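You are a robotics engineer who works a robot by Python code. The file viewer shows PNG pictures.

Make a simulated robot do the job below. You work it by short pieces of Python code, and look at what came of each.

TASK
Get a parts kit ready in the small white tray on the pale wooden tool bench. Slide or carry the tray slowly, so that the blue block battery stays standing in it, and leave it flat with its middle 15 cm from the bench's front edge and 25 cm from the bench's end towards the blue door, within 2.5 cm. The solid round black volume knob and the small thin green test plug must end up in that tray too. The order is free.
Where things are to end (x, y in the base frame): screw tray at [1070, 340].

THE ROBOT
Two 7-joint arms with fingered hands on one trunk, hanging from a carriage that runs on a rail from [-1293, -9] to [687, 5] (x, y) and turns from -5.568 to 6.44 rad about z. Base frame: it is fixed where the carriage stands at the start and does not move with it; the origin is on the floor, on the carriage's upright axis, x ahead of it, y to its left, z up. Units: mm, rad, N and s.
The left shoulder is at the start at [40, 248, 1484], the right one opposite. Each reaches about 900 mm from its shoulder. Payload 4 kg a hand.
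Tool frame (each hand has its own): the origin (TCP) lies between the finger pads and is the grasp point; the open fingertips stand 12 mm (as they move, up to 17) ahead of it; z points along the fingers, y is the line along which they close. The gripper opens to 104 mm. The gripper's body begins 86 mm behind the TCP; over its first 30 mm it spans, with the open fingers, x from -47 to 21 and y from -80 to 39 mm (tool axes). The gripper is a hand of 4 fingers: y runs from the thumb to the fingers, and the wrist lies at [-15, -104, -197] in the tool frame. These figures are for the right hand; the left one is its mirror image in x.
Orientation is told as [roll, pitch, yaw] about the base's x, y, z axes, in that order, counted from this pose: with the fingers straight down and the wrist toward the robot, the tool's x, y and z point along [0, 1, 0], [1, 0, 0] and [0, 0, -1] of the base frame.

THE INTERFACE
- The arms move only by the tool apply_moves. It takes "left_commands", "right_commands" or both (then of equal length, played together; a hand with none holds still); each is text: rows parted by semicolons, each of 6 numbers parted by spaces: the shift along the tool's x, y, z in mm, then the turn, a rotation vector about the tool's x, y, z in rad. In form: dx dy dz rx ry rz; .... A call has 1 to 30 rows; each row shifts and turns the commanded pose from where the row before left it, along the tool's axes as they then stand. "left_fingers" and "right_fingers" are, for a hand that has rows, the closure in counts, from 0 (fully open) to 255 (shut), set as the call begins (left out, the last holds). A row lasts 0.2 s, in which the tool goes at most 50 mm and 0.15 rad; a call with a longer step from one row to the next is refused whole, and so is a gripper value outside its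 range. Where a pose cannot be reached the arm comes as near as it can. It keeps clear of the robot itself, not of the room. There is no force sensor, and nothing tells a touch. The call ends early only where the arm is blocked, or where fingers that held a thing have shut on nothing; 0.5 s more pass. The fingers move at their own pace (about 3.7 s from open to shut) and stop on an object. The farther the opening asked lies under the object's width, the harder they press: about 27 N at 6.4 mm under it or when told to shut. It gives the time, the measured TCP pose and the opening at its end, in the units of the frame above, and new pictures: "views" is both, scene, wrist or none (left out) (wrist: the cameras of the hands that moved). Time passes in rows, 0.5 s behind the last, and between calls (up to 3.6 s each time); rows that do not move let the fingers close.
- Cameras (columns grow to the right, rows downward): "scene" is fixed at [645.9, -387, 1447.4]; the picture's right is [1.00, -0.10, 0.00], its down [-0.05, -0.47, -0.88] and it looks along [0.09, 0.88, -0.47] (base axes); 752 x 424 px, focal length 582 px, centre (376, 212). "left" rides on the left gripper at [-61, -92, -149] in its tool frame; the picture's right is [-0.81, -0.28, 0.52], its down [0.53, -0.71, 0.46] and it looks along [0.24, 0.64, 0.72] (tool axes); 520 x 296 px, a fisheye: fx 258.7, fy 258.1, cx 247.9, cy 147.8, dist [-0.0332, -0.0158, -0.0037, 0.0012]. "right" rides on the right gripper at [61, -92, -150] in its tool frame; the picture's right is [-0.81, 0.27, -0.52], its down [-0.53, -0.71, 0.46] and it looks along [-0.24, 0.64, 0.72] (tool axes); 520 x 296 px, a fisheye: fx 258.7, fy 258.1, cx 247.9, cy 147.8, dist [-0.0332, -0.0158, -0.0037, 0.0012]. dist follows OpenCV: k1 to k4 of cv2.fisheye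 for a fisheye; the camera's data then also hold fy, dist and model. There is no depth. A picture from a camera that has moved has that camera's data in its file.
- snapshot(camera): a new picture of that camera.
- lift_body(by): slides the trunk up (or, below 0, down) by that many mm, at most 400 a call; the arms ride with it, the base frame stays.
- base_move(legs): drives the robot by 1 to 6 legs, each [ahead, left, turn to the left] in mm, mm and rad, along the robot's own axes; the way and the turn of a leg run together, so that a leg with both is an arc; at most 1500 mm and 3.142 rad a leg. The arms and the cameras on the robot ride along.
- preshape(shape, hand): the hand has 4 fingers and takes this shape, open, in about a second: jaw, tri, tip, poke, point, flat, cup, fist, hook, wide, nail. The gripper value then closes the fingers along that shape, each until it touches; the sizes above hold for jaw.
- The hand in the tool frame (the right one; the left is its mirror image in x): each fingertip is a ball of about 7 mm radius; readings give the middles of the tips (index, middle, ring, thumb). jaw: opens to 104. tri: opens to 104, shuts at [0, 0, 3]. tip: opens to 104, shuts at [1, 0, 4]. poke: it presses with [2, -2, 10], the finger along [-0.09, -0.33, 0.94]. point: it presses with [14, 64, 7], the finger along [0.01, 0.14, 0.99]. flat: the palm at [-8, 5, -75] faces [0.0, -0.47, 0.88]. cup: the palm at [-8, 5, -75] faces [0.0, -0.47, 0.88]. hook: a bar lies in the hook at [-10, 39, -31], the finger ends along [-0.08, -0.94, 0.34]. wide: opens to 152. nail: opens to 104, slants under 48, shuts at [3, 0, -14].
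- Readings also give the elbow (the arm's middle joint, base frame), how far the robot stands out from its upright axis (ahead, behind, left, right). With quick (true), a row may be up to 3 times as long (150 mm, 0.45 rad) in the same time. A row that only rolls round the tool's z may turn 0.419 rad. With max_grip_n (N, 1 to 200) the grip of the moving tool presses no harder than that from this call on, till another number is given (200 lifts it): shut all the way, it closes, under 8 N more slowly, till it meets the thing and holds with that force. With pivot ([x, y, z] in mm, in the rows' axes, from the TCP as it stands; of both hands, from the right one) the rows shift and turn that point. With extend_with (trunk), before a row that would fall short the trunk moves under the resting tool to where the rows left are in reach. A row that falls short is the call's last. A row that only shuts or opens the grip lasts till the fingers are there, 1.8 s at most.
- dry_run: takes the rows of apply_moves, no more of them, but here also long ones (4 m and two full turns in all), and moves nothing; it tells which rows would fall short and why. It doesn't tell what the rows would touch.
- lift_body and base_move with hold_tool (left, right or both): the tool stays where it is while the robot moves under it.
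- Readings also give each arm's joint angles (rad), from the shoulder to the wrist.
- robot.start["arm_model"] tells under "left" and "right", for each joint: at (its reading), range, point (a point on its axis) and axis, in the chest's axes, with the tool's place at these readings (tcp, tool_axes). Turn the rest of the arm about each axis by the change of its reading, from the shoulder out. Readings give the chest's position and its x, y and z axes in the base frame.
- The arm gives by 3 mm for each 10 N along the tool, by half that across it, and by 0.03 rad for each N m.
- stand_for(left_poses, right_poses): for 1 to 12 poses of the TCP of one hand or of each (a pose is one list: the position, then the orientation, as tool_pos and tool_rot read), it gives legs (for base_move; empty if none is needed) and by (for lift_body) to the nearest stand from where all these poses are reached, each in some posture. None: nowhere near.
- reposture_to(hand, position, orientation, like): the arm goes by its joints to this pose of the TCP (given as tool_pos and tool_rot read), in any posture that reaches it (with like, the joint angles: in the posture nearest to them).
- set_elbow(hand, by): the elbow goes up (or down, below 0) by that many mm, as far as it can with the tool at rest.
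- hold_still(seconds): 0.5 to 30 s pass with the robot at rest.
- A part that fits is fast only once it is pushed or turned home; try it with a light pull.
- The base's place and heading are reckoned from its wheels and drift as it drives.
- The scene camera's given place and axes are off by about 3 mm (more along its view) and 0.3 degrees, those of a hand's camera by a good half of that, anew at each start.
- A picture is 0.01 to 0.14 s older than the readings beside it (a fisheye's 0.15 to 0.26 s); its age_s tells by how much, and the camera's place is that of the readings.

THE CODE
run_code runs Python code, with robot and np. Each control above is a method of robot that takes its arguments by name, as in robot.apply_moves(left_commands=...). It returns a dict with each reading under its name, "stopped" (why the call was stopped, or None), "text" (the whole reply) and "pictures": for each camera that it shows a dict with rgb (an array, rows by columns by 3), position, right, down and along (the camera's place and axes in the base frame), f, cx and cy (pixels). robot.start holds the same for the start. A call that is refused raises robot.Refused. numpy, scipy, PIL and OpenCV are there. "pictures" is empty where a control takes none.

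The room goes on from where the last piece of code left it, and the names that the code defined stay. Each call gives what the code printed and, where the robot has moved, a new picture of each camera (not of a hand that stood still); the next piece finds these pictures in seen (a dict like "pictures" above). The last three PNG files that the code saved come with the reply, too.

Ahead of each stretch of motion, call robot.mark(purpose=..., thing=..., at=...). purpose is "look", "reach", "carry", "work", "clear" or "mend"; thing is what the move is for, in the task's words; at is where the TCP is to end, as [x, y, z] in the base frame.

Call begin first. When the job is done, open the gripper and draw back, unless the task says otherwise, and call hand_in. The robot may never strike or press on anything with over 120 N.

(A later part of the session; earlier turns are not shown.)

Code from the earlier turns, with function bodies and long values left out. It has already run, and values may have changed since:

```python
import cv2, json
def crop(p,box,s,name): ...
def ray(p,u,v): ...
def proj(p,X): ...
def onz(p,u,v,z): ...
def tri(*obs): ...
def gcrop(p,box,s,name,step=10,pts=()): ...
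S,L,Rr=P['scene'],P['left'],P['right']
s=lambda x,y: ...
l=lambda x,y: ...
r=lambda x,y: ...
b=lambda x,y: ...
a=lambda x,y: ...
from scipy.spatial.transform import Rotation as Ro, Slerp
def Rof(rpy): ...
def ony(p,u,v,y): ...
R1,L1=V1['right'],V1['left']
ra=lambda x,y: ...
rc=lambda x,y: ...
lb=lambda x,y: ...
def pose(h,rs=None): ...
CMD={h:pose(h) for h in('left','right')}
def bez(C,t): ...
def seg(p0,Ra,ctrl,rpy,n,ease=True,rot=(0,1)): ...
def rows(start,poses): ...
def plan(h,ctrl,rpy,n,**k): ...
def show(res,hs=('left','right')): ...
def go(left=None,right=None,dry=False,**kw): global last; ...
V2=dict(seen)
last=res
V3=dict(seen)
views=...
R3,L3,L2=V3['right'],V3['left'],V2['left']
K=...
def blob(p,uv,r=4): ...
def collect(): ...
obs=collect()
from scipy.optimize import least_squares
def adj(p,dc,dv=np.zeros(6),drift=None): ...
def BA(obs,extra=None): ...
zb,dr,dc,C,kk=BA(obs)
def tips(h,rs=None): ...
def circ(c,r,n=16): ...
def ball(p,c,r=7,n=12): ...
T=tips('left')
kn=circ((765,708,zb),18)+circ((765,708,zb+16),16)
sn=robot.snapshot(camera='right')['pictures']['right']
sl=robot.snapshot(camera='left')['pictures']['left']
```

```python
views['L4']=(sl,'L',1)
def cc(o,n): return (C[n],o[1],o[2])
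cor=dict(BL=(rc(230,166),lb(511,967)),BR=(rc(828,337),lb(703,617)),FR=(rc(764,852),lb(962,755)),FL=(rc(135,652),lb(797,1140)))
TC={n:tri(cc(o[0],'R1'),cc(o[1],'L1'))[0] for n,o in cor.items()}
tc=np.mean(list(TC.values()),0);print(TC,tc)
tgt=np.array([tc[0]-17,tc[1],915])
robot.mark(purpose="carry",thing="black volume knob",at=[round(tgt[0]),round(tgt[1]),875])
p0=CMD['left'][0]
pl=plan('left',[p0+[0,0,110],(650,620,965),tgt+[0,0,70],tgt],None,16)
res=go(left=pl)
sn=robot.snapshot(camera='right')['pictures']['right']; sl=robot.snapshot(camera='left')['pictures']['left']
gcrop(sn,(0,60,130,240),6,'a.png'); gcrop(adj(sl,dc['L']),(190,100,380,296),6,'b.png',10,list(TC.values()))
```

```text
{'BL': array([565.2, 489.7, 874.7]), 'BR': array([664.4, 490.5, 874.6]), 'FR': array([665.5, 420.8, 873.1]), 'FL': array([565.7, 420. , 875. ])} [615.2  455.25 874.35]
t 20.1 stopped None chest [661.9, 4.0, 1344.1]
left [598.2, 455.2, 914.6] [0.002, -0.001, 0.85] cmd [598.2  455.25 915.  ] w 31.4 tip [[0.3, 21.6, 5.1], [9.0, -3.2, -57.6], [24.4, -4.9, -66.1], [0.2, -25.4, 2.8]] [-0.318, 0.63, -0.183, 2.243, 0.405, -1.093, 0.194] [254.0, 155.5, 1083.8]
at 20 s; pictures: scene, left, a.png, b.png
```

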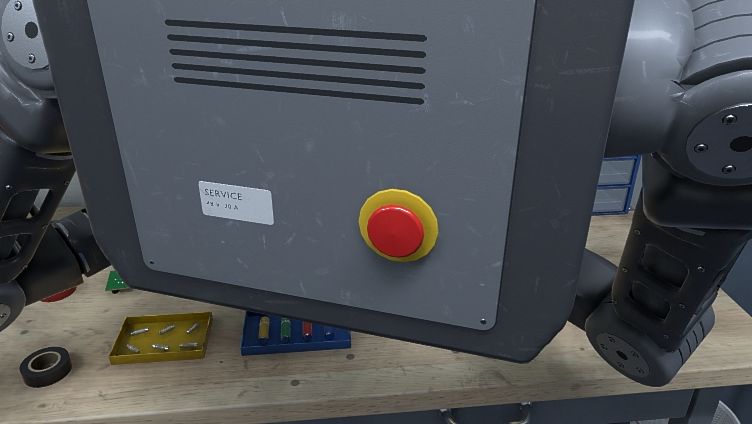

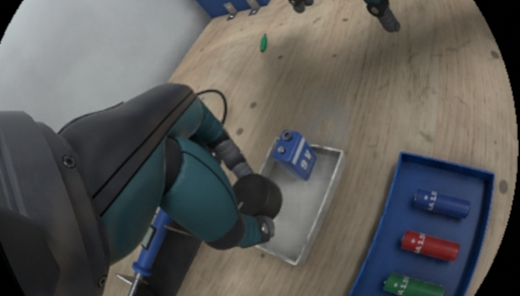

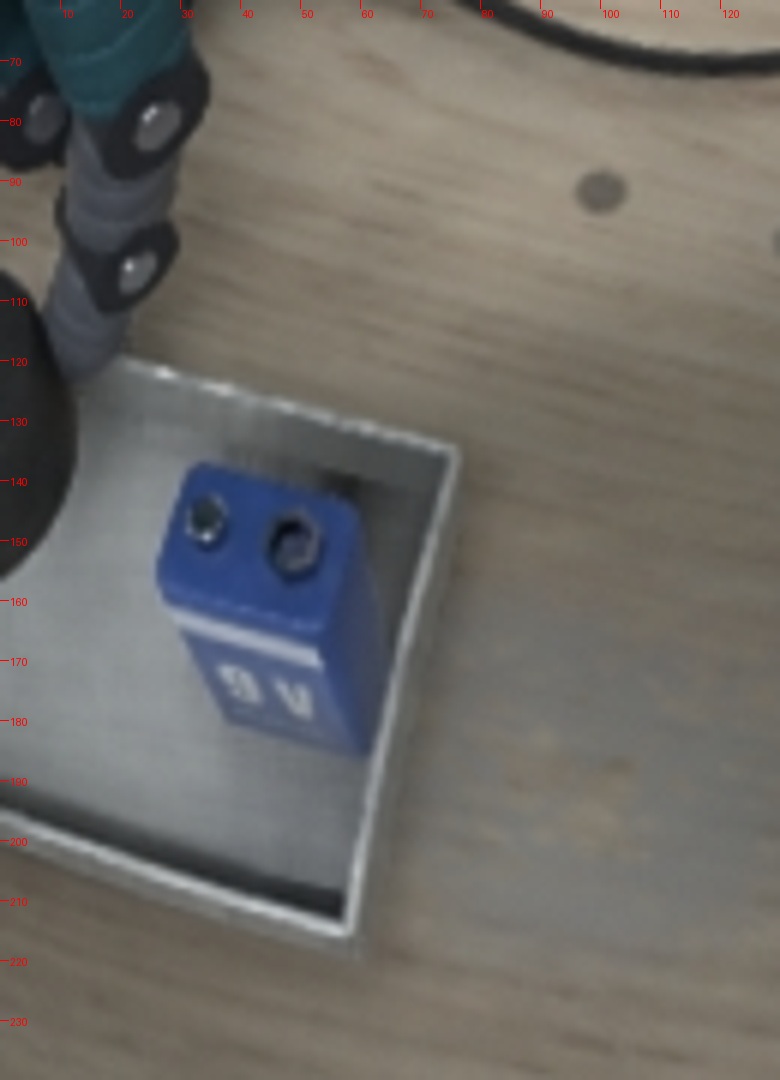

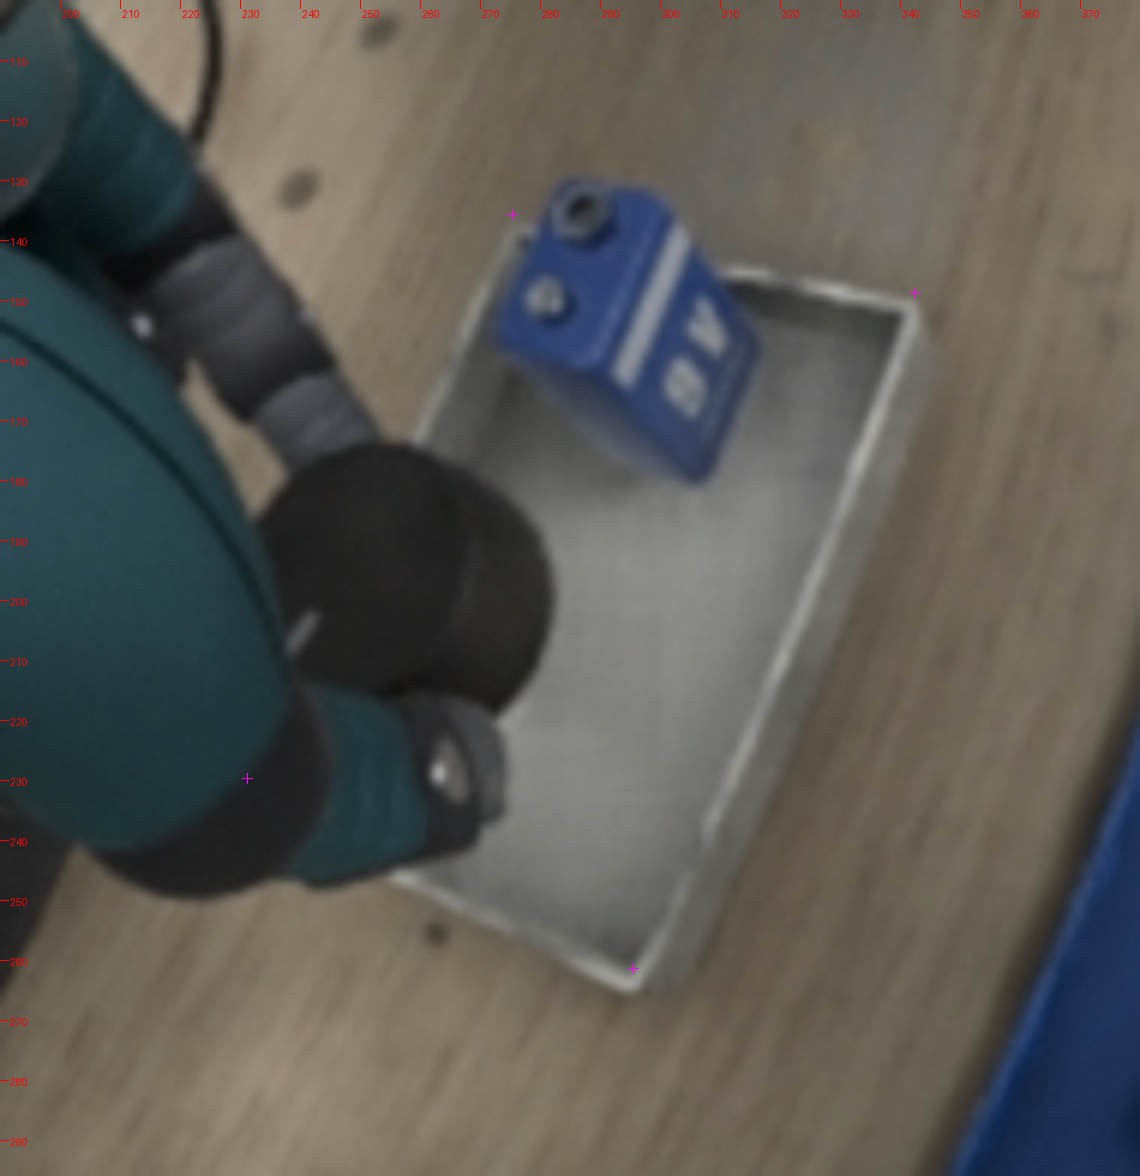

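```python
views['L5']=(sl,'L',1); views['R5']=(sn,'R',1)
K={n:np.array(v) for n,v in kk.items()}
def collect():
    obs=[]
    for vn,(p,cam,mv) in views.items():
        pc=adj(p,dc[cam],drift=None if mv else dr)
        for kn,xy in K.items():
            X=np.r_[xy,zb]
            if (X-p['position'])@p['along']<=0: continue
            uv=proj(pc,X); q=blob(p,uv,4)
            if q: obs.append((vn,kn,np.array(q),np.array(q)-uv))
    return obs
obs=collect(); zb,dr,dc,C,kk=BA(obs)
q,R=pose('left');print(R.T@(sl['position']-q))
for cam in (C['L5'],adj(sl,dc['L'])):
    f5=lambda x,y:(cam,190+x/6,100+y/6)
    print([onz(*f5(*q),zb+16) for q in((912,308),(632,988),(520,230))],'batt',[onz(*f5(*q),zb+48) for q in((492,340),(595,368))],onz(*f5(708,488),zb+2))
f5=lambda x,y:(C['L5'],190+x/6,100+y/6); g5=lambda x,y:(C['R5'],x/6,60+y/6)
print(tri(f5(912,308),g5(348,930)),tri(f5(585,208),g5(293,543)),tri(f5(545,296),g5(205,518)),'batt foot',tri(f5(708,488),g5(226,722)))
print('idx tip',tips('left')[0], proj(C['R5'],tips('left')[0]))
```

```text
z 858.1288298612361 1.4122799542107156 drift [-2.38 -1.21  1.23] [1.74 1.26 2.26]
S [-0.93  3.12 -5.89  0.55  5.31 -1.93]
L [-0.49 -1.19  1.75 -3.14 -1.13  0.04]
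R [-0.78 -1.66 -0.08  2.33 -1.95  3.49]
med 0.12959762958216045 []
[ -59.89  -92.46 -151.21]
[array([664.58, 421.97, 874.13]), array([564.37, 421.16, 874.13]), array([663.98, 490.45, 874.13])] batt [array([634.52, 463.21, 906.13]), array([634.34, 446.89, 906.13])] [635.01 448.35 860.13]
[array([663.49, 421.5 , 874.13]), array([563.7 , 420.73, 874.13]), array([662.87, 489.65, 874.13])] batt [array([633.57, 462.48, 906.13]), array([633.4 , 446.26, 906.13])] [634.05 447.8  860.13]
(array([664.5, 421.5, 874.5]), [0.4, 0.4]) (array([654.2, 455.8, 909.4]), [0.2, 0.2]) (array([641.1, 455.8, 909.3]), [0.3, 0.3]) batt foot (array([635.2, 448.2, 859.7]), [0.4, 0.4])
idx tip [612.23 471.64 909.52] [ 12.99 118.21]
at 20 s; pictures: none, as the robot has not moved
```

```python
robot.mark(purpose="carry",thing="black volume knob",at=[597,455,874])
res=go(left=plan('left',[(597,455,874.5)],None,6))
sn=robot.snapshot(camera='right')['pictures']['right']; sl=robot.snapshot(camera='left')['pictures']['left']
gcrop(sn,(0,60,130,240),6,'a.png'); gcrop(sl,(190,100,380,296),6,'b.png')
```

```text
t 21.8 stopped None chest [661.8, 4.1, 1344.1]
left [597.3, 455.5, 873.2] [0.002, -0.001, 0.85] cmd [597.  455.  874.5] w 31.4 tip [[0.3, 21.6, 5.1], [9.0, -3.2, -57.6], [24.4, -4.9, -66.1], [0.2, -25.4, 2.8]] [-0.335, 0.607, -0.216, 2.145, 0.372, -0.986, 0.168] [257.7, 146.7, 1079.8]
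at 22 s; pictures: scene, left, a.png, b.png
```

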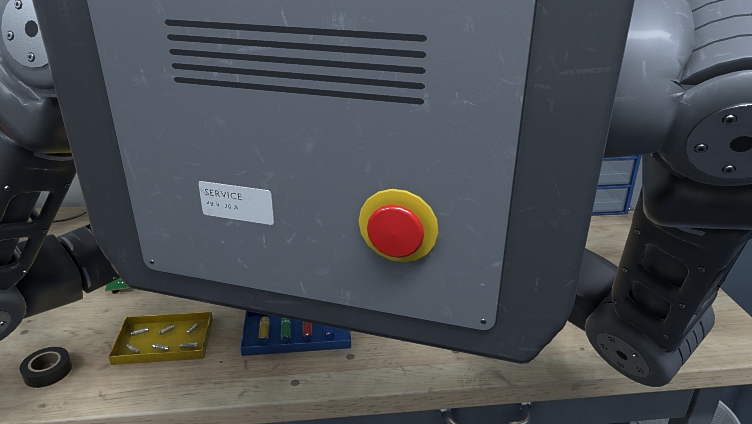

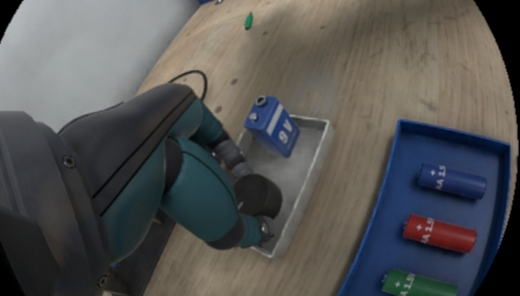

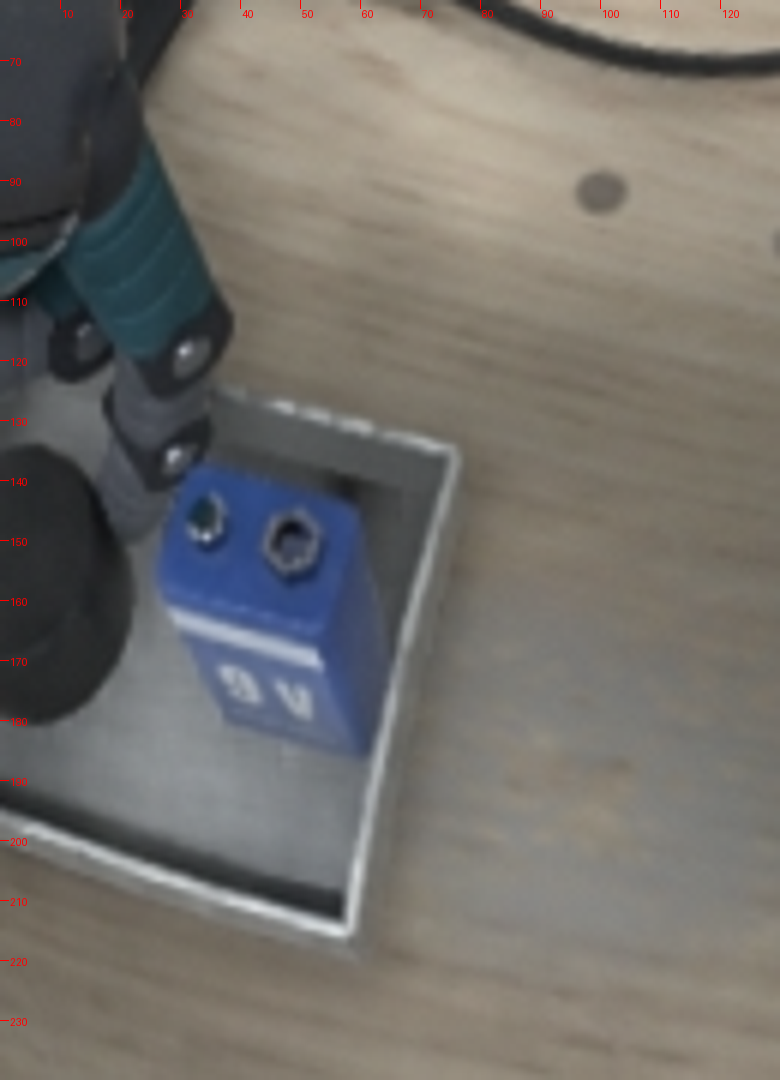

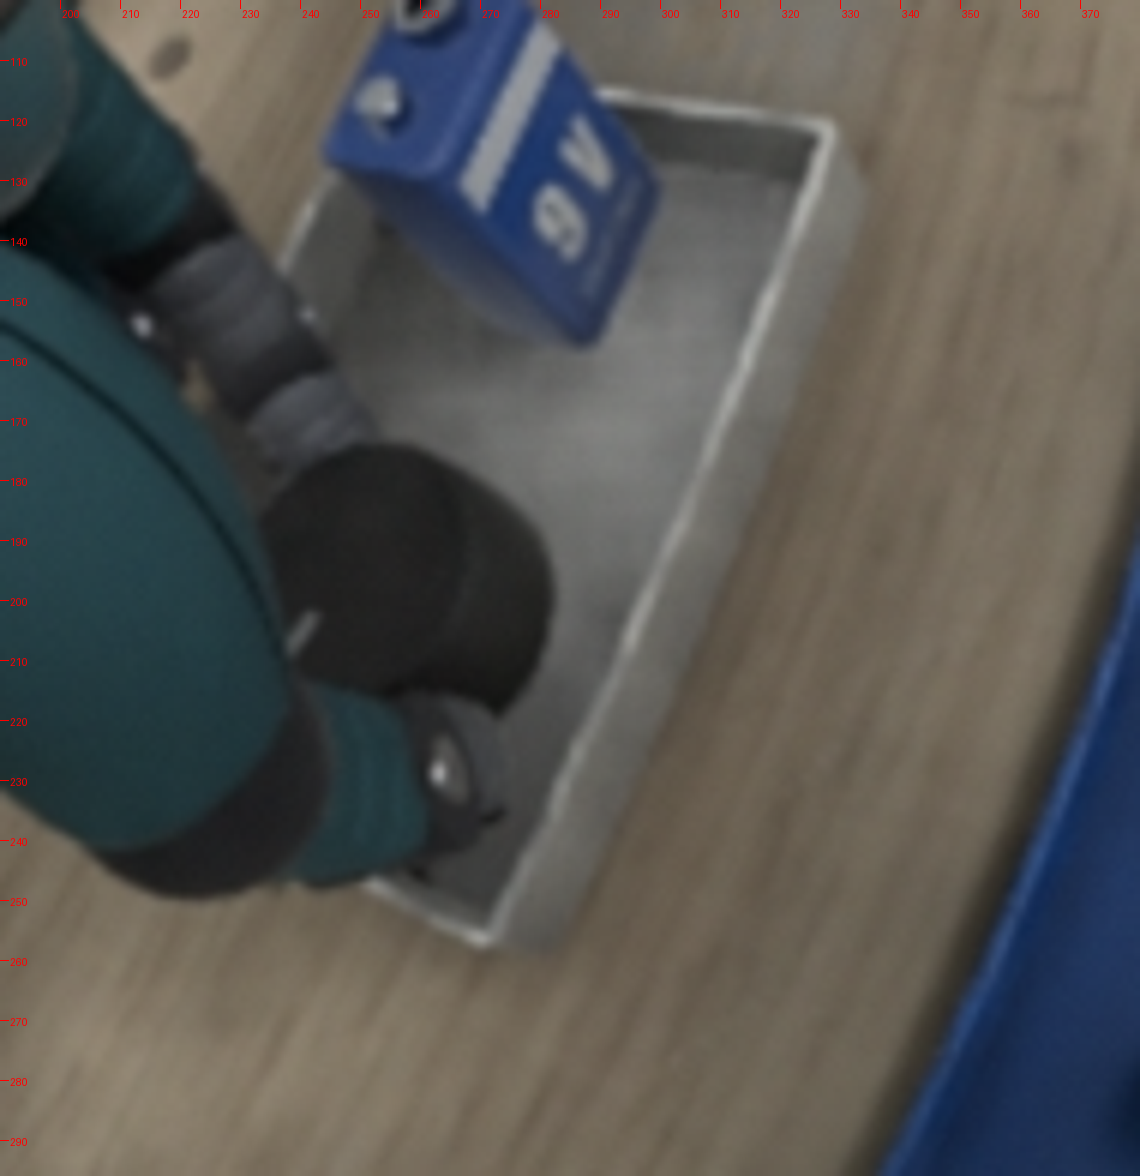

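```python
def green(p,c,r=45):
    u,v=proj(p,c);im=p['rgb'].astype(float);g=im[...,1]-im[...,0]
    m=np.zeros(g.shape,bool);m[max(0,int(v)-r):int(v)+r,max(0,int(u)-r):int(u)+r]=True
    g=cv2.resize(g*m-15*~m,None,fx=4,fy=4,interpolation=cv2.INTER_CUBIC)
    gb=cv2.resize(im[...,1]-im[...,2],None,fx=4,fy=4,interpolation=cv2.INTER_CUBIC)
    n,lab,stt,_=cv2.connectedComponentsWithStats(((g>18)&(gb>10)).astype(np.uint8))
    ys,xs=np.nonzero(lab==1+stt[1:,4].argmax());return (xs+.5)/4,(ys+.5)/4
def plugfit(p,c,z):
    us,vs=green(p,c);X=np.array([onz(p,u,v,z)[:2] for u,v in zip(us[::3],vs[::3])]);m=X.mean(0)
    w,V=np.linalg.eigh(np.cov(X.T));a=V[:,1]*np.sign(V[0,1]);A=(X-m)@a;B=(X-m)@V[:,0]
    return m,round(np.degrees(np.arctan2(a[1],a[0])),1),round(np.ptp(A),1),round(np.ptp(B),1),(us.mean(),vs.mean())
o=[]
for n in('S','R1','L2','L3','L4','R3','L5'):
    f=plugfit(C[n],(816,589,863),zb+4.5);print(n,f[:4]);o.append((C[n],*f[4]))
print(tri(*o))
gcrop(C['L4'],(410,130,470,215),12,'a.png')
```

```text
S (array([815.78, 593.99]), np.float64(29.1), np.float64(36.1), np.float64(18.2))
R1 (array([815.2 , 592.04]), np.float64(20.9), np.float64(36.0), np.float64(12.1))
L2 (array([815.19, 591.5 ]), np.float64(19.8), np.float64(33.6), np.float64(10.2))
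L3 (array([815.16, 591.41]), np.float64(20.1), np.float64(34.4), np.float64(10.3))
L4 (array([815.12, 591.22]), np.float64(20.0), np.float64(34.8), np.float64(10.3))
R3 (array([815.44, 592.46]), np.float64(22.8), np.float64(37.0), np.float64(12.8))
L5 (array([816.23, 592.58]), np.float64(24.2), np.float64(39.9), np.float64(12.2))
(array([814.9, 591.5, 863.7]), [0.6, 0.2, 0.1, 0.1, 0.4, 0.1, 0.1])
at 22 s; pictures: a.png
```

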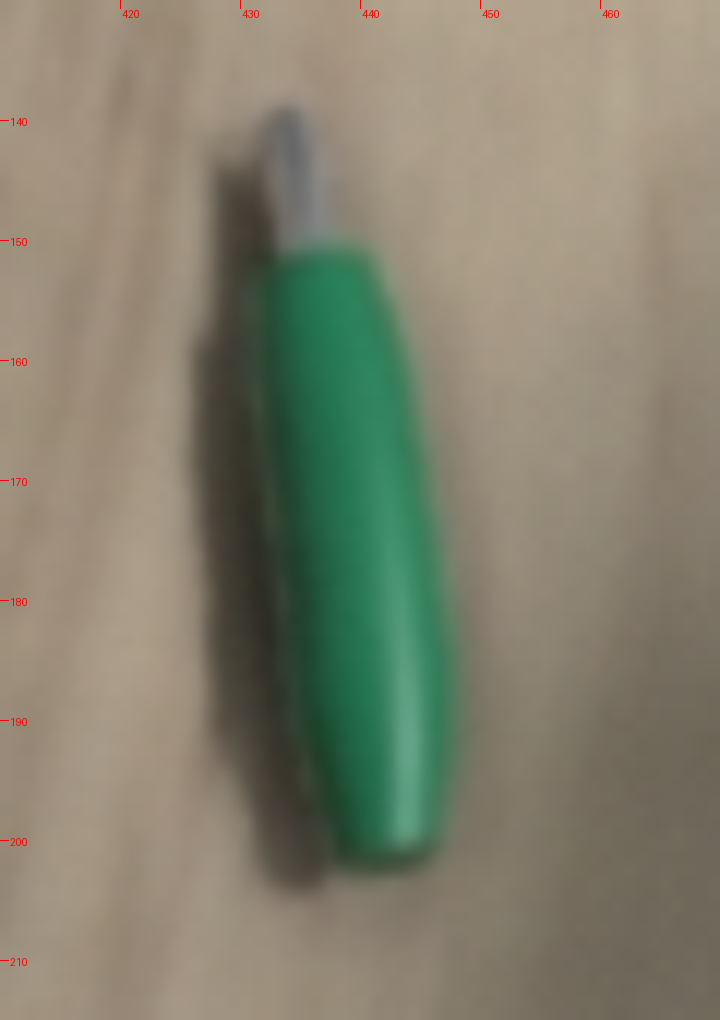

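```python
robot.mark(purpose="clear",thing="black volume knob",at=[430,520,990])
res=go(left=[CMD['left']],left_fingers=155)
p0=CMD['left'][0]
pl=[(p0+[0,0,z],CMD['left'][1]) for z in(5,16,34)]
pl+=seg(*pl[-1],[p0+[0,0,120],(430,520,990)],None,9,ease=False)
pl[-1:]=[(pl[-2][0]*.3+pl[-1][0]*.7,pl[-1][1]),pl[-1]]
pr=plan('right',[(815,585,935),(819.2,593,885)],(0,0,1.92),len(pl))
go(left=pl,right=pr,dry=True)
sl=robot.snapshot(camera='left')['pictures']['left']; gcrop(sl,(190,100,380,296),6,'b.png')
```

```text
t 22.8 stopped None chest [661.8, 4.1, 1344.1]
left [597.2, 455.4, 873.3] [0.003, -0.002, 0.85] cmd [597.  455.  874.5] w 39.3 tip [[-0.1, 25.4, 3.1], [9.0, -3.2, -57.6], [24.4, -4.9, -66.1], [0.4, -28.9, 3.6]] [-0.337, 0.607, -0.216, 2.147, 0.372, -0.986, 0.168] [257.7, 146.7, 1079.8]
every row is in reach
left fingertips at the last pose, as now bent (base frame): [[447.0, 539.0, 986.0], [421.0, 523.0, 1048.0], [408.0, 532.0, 1056.0], [411.0, 498.0, 987.0]]
right fingertips at the last pose, as now bent (base frame): [[794.0, 646.0, 883.0], [810.0, 653.0, 882.0], [826.0, 659.0, 886.0], [839.0, 538.0, 884.0]]
at 23 s; pictures: scene, left, b.png
```

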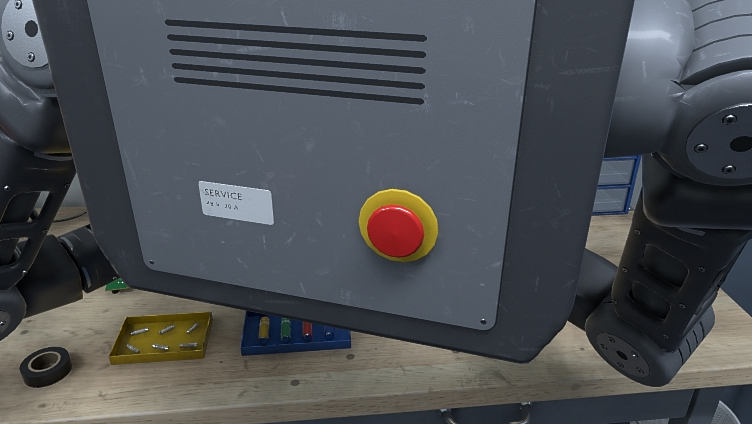

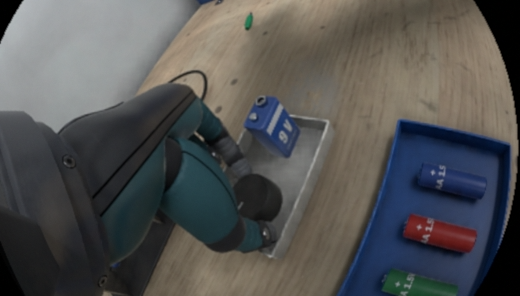

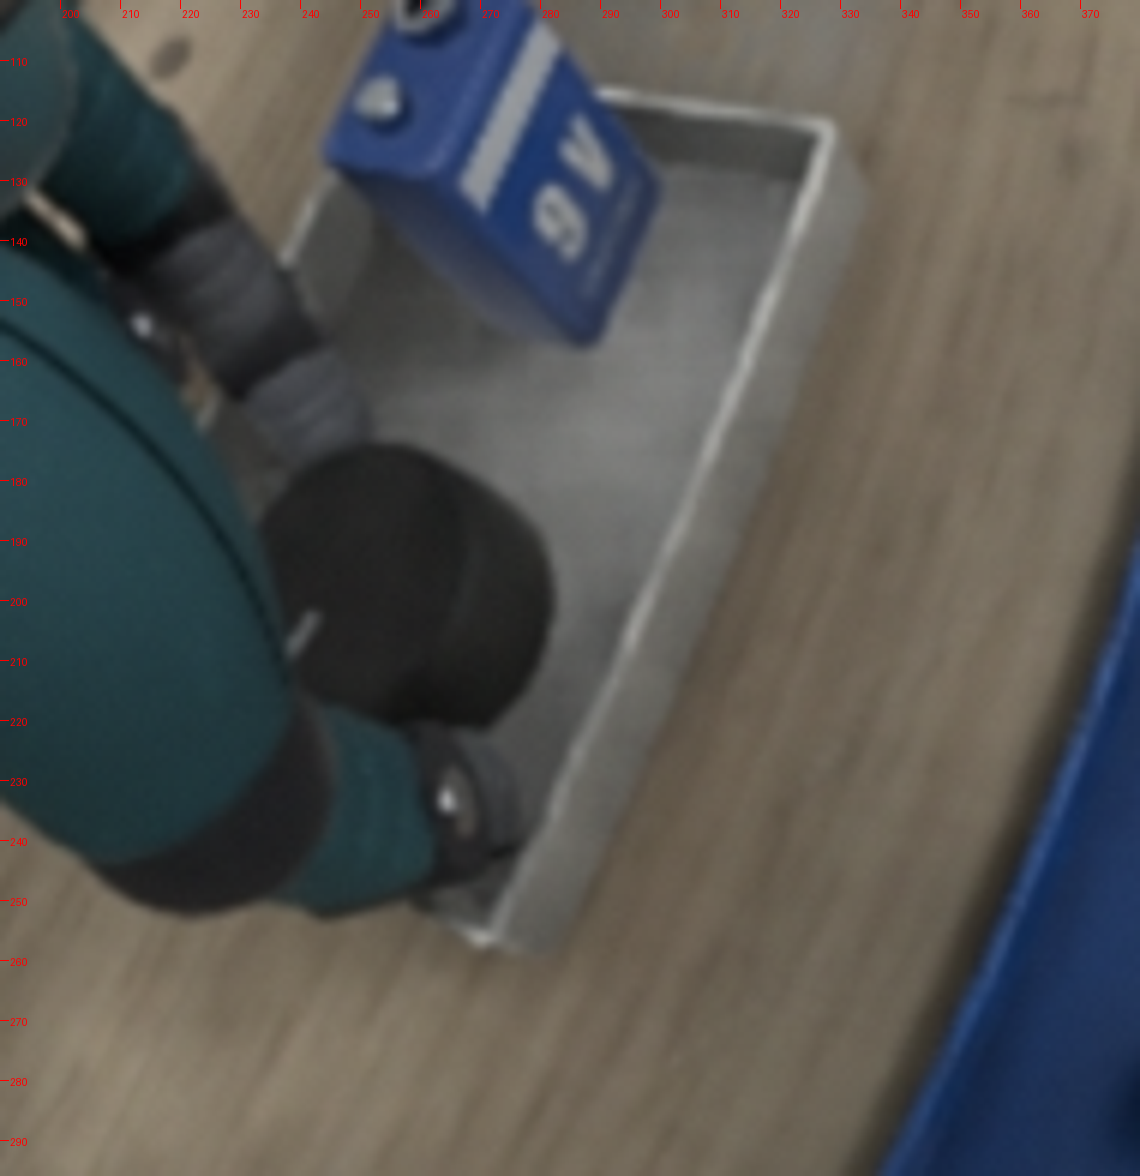

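```python
robot.mark(purpose="reach",thing="green test plug",at=[819,593,855])
res=robot.preshape(shape='nail',hand='right'); last=res
res=go(left=pl,right=pr,right_fingers=204)
sn=robot.snapshot(camera='right')['pictures']['right']; sl=robot.snapshot(camera='left')['pictures']['left']
T=tips('right');print(T)
cr=adj(sn,dc['R'])
gcrop(cr,(160,120,320,280),7,'a.png',10,ball(cr,T[0])+ball(cr,T[3])+[(814.9,591.5,863.5)])
```

```text
t 26.9 stopped None chest [661.8, 4.1, 1344.1]
left [430.4, 518.4, 989.5] [0.003, -0.002, 0.85] cmd [430. 520. 990.] w 40.7 tip [[0.0, 27.0, 3.2], [8.6, -4.0, -48.1], [24.6, -7.6, -55.4], [0.4, -28.9, 3.6]] [-0.592, 0.829, 0.464, 2.187, 1.04, -1.073, -0.175] [180.6, 139.6, 1154.5]
right [818.5, 594.3, 886.0] [0.0, 0.001, 1.916] cmd [819.2 593.  885. ] w 20.6 nail [[2.6, 18.1, -14.0], [-8.8, -4.3, -47.2], [-24.1, -6.8, -54.5], [1.9, -17.5, -14.7]] [0.75, 0.047, -0.967, 1.077, 0.581, -0.895, 0.063] [990.1, 170.1, 1117.8]
[array([809.92, 610.47, 899.98]), array([828.22, 593.28, 933.2 ]), array([843.46, 596.11, 940.51]), array([822.63, 577.2 , 900.72])]
at 27 s; pictures: scene, right, left, a.png
```

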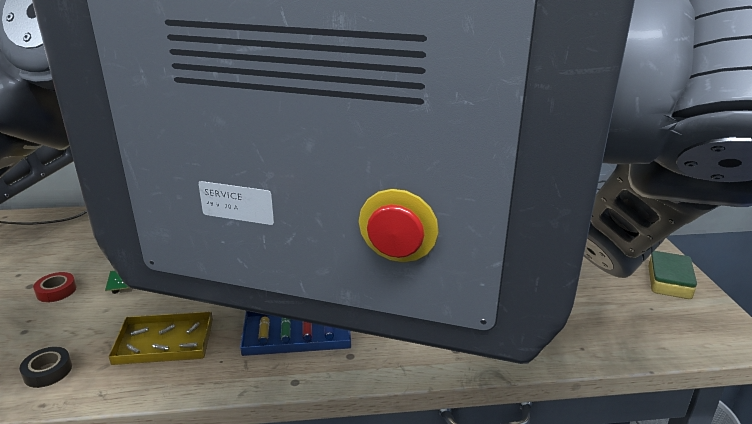

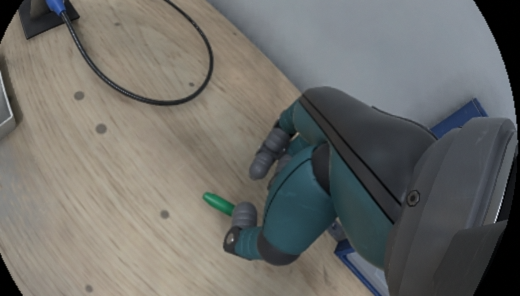

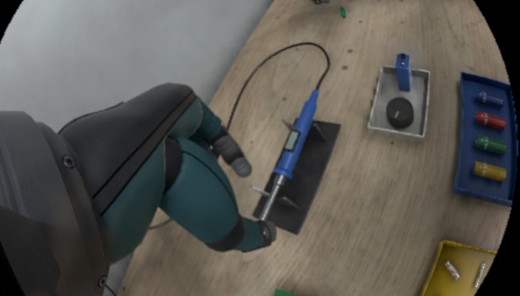

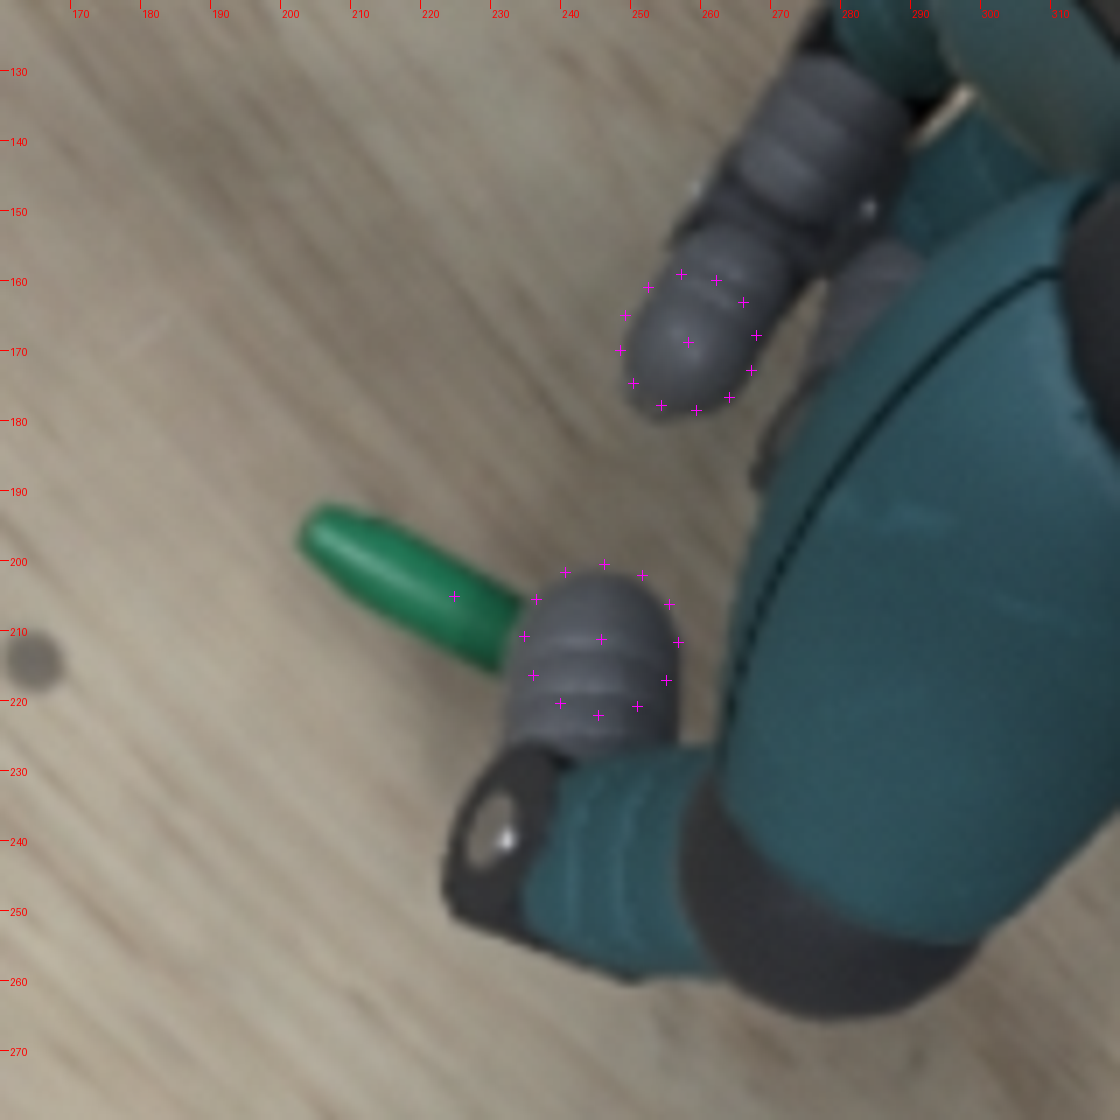

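```python
views['L6']=(sl,'L',1); views['R6']=(sn,'R',1); K={n:np.array(v) for n,v in kk.items()}
obs=collect(); zb,dr,dc,C,kk=BA(obs)
o=[(C[n],*plugfit(C[n],(816,589,863),zb+5)[4]) for n in('R1','L2','L3','L4','R3','L5')]
pc=tri(*o)[0];print('plug',pc)
mid=(T[0]+T[3])/2; ax=np.array([np.cos(.35),np.sin(.35),0])
d=pc+1.5*ax-mid; print(d)
tg=CMD['right'][0]+[d[0],d[1],0]; tg[2]=851.5
robot.mark(purpose="reach",thing="green test plug",at=[round(x) for x in tg])
res=go(right=plan('right',[tg+[0,0,15],tg],None,5))
sn=robot.snapshot(camera='right')['pictures']['right']; sl=robot.snapshot(camera='left')['pictures']['left']
T=tips('right');print(T)
gcrop(sn,(160,120,320,280),7,'a.png'); gcrop(sl,(300,0,380,50),12,'b.png')
```

```text
z 858.9804679058598 1.3442156823109968 drift [-0.51 -0.72  0.96] [1.47 1.06 2.24]
S [-1.68  3.39 -6.43  0.44  5.02 -1.81]
L [ 0.66 -1.6   0.66 -2.89 -0.34 -0.05]
R [-0.   -0.65 -0.32  2.02 -1.58  3.58]
med 0.13838348653711188 []
plug [815.3 589.8 864.4]
[  0.43  -3.52 -35.95]
t 28.3 stopped None chest [661.9, 4.1, 1344.1]
right [819.5, 591.6, 853.4] [-0.002, -0.001, 1.914] cmd [819.63 589.48 851.5 ] w 20.6 nail [[2.6, 18.1, -14.0], [-8.8, -4.3, -47.2], [-24.1, -6.8, -54.5], [1.9, -17.5, -14.7]] [0.726, 0.024, -0.974, 0.993, 0.576, -0.817, 0.033] [978.6, 166.8, 1112.8]
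[array([810.94, 607.75, 867.41]), array([829.16, 590.44, 900.61]), array([844.4 , 593.22, 907.94]), array([823.58, 574.46, 868.08])]
at 28 s; pictures: scene, right, a.png, b.png
```

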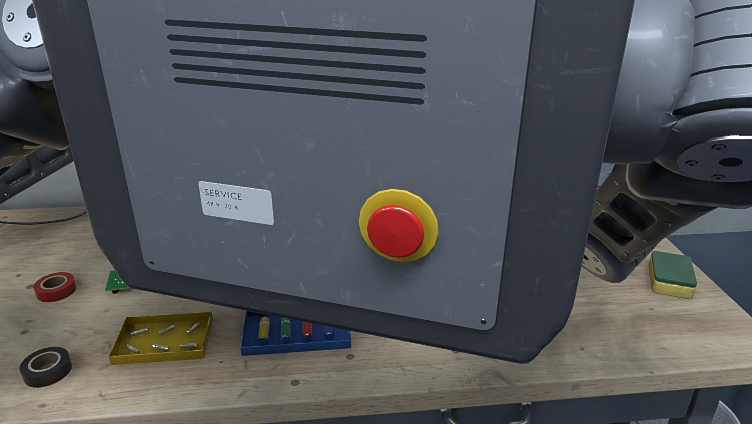

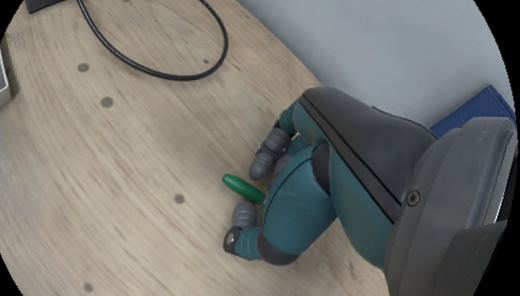

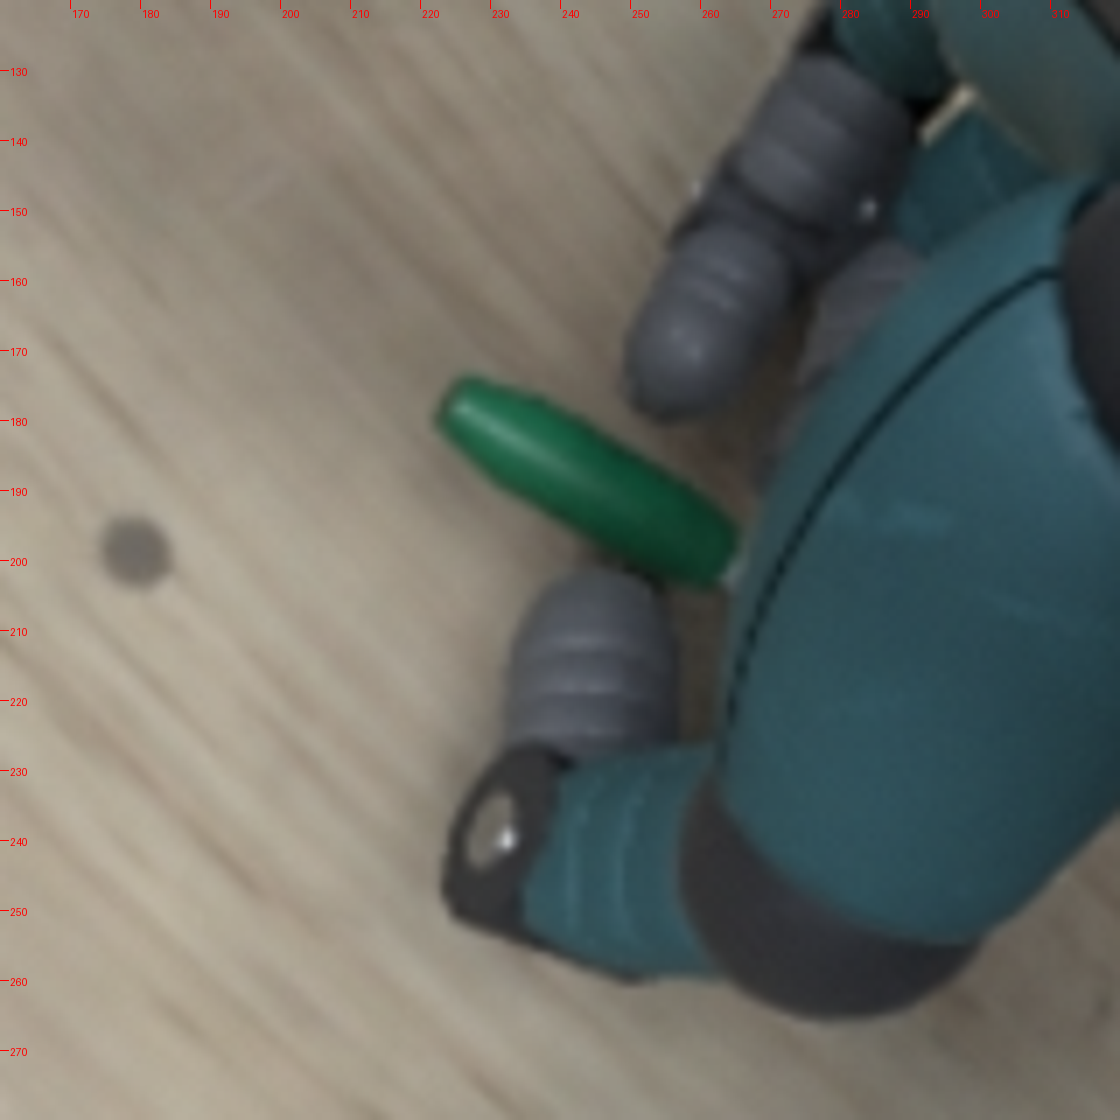

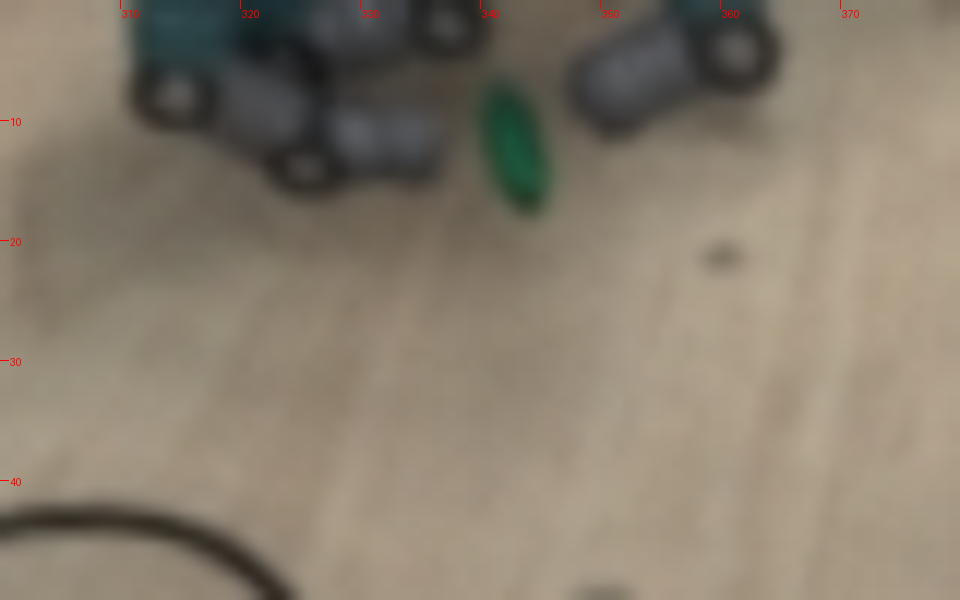

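```python
sn0,sl0=sn,sl
res=go(right=plan('right',[CMD['right'][0]+[0,-0.5,-3]],None,1))
sn=robot.snapshot(camera='right')['pictures']['right']; sl=robot.snapshot(camera='left')['pictures']['left']
T=tips('right');print(T)
for k in('k4','k5','k6','k11'):
    uv=proj(adj(sn,dc['R']),np.r_[kk[k],zb]);print(k,blob(sn0,uv,5),blob(sn,uv,5),uv,proj(adj(sn,dc['R']),np.r_[kk[k],zb+3])-uv)
gcrop(sn,(160,120,320,280),7,'a.png'); gcrop(sl,(300,0,380,50),12,'b.png')
```

```text
t 28.9 stopped None chest [662.0, 4.3, 1344.2]
right [819.4, 590.0, 852.7] [-0.001, -0.004, 1.914] cmd [819.63 588.98 848.5 ] w 21.5 nail [[2.6, 18.1, -14.0], [-8.8, -4.3, -47.2], [-24.1, -6.8, -54.5], [1.9, -17.5, -14.7]] [0.724, 0.024, -0.974, 0.993, 0.576, -0.812, 0.033] [973.8, 167.0, 1112.0]
[array([810.87, 606.11, 866.77]), array([829.15, 588.72, 899.89]), array([844.4 , 591.48, 907.2 ]), array([823.51, 572.82, 867.33])]
k4 (np.float64(83.22896760697948), np.float64(67.94586956505351)) (np.float64(83.40513587269449), np.float64(66.93243549702048)) [83.66 67.06] [ 0.27 -2.82]
k5 (np.float64(107.19467659801043), np.float64(102.3639770867479)) (np.float64(107.57801867174052), np.float64(101.61423101780237)) [107.6  101.37] [ 0.44 -2.7 ]
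k6 (np.float64(179.58951171888054), np.float64(199.05018713915285)) (np.float64(180.90237145754222), np.float64(199.31143079298818)) [180.26 198.16] [ 1.47 -1.48]
k11 (np.float64(88.5954638713112), np.float64(287.5360717769016)) (np.float64(88.85703665918874), np.float64(289.18441261767447)) [ 88.08 287.23] [-0.34  0.23]
at 29 s; pictures: scene, a.png, b.png
```

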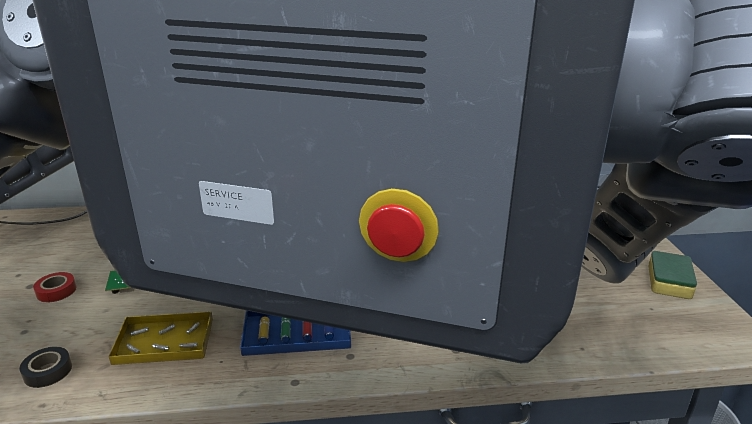

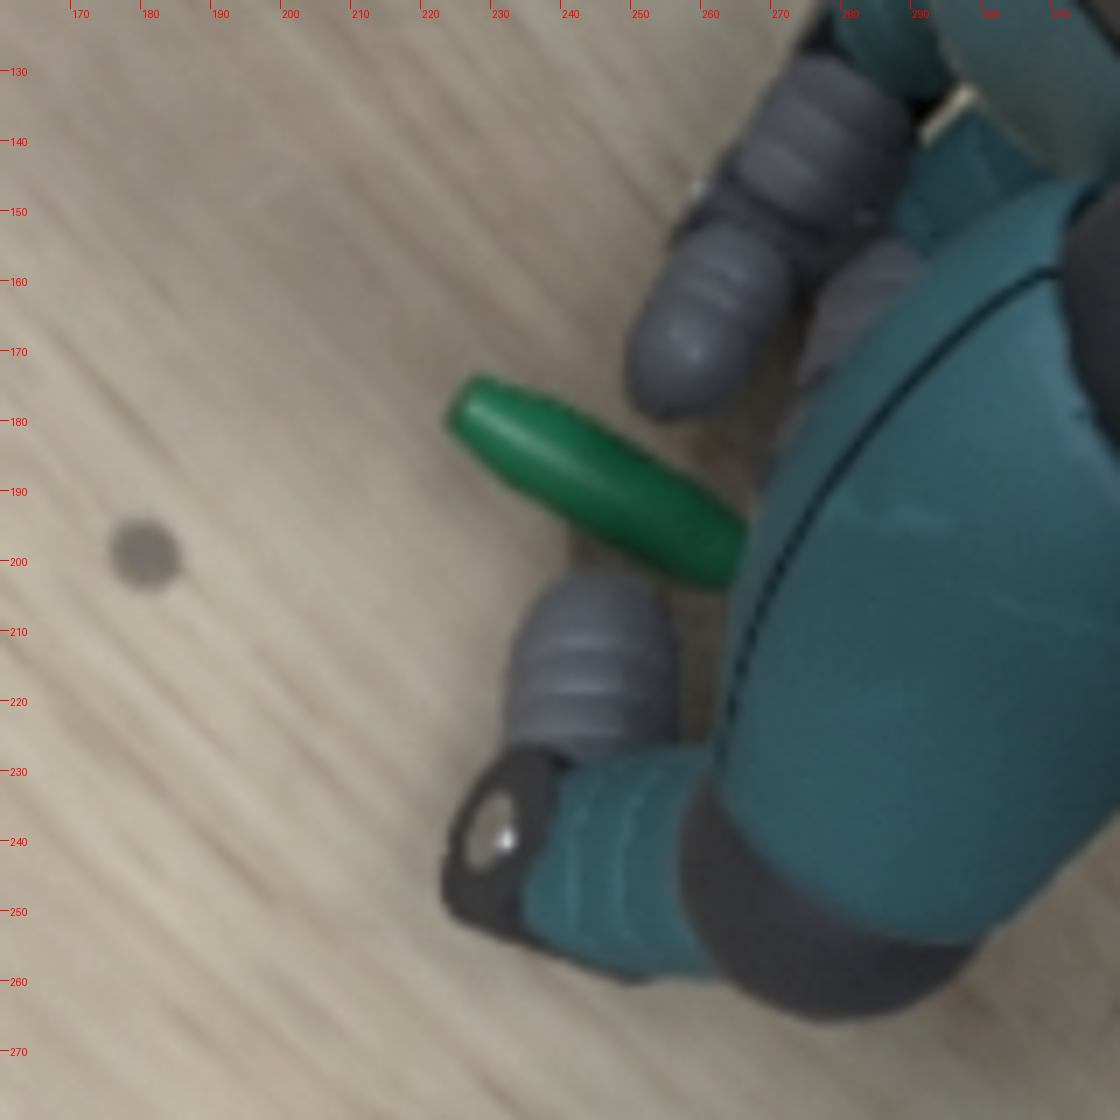

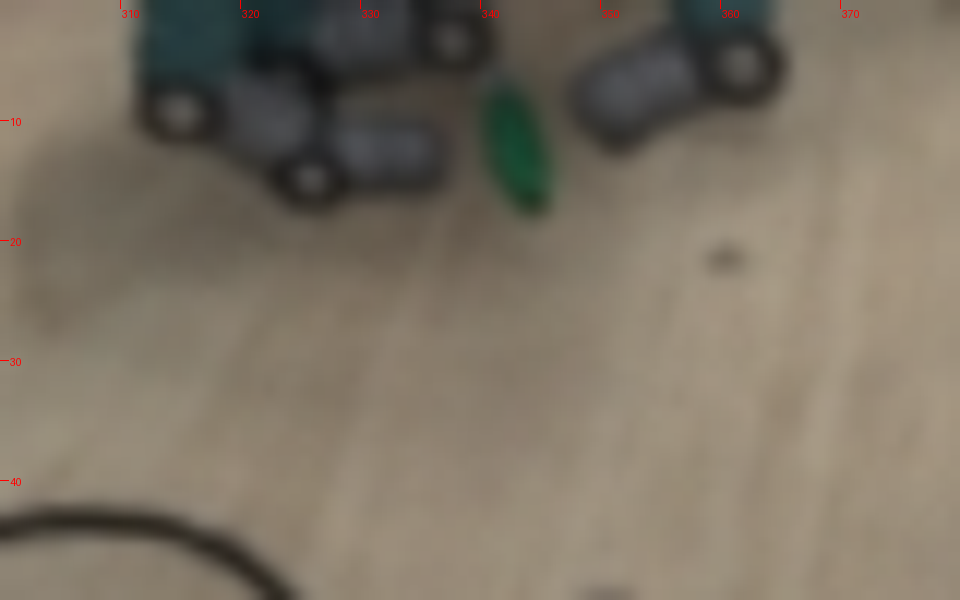

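```python
res=go(right=[CMD['right']],right_fingers=255,max_grip_n=5)
if res['right_gripper_width']>13: res=go(right=[CMD['right']]*3)
sn=robot.snapshot(camera='right')['pictures']['right']; sl=robot.snapshot(camera='left')['pictures']['left']
gcrop(sn,(160,120,320,280),7,'a.png'); gcrop(sl,(300,0,380,50),12,'b.png')
gcrop(adj(sl,dc['L']),(355,45,445,150),10,'c.png')
```

```text
t 30.9 stopped None chest [662.1, 4.3, 1344.1]
right [820.9, 592.5, 851.5] [-0.001, -0.006, 1.914] cmd [819.63 588.98 848.5 ] w 6.2 nail [[5.2, 7.0, -15.2], [-8.9, -3.4, -52.4], [-25.3, -6.9, -60.9], [3.1, -13.1, -15.4]] [0.724, 0.026, -0.972, 0.993, 0.578, -0.81, 0.031] [979.6, 165.1, 1114.2]
at 31 s; pictures: scene, right, a.png, b.png, c.png
```

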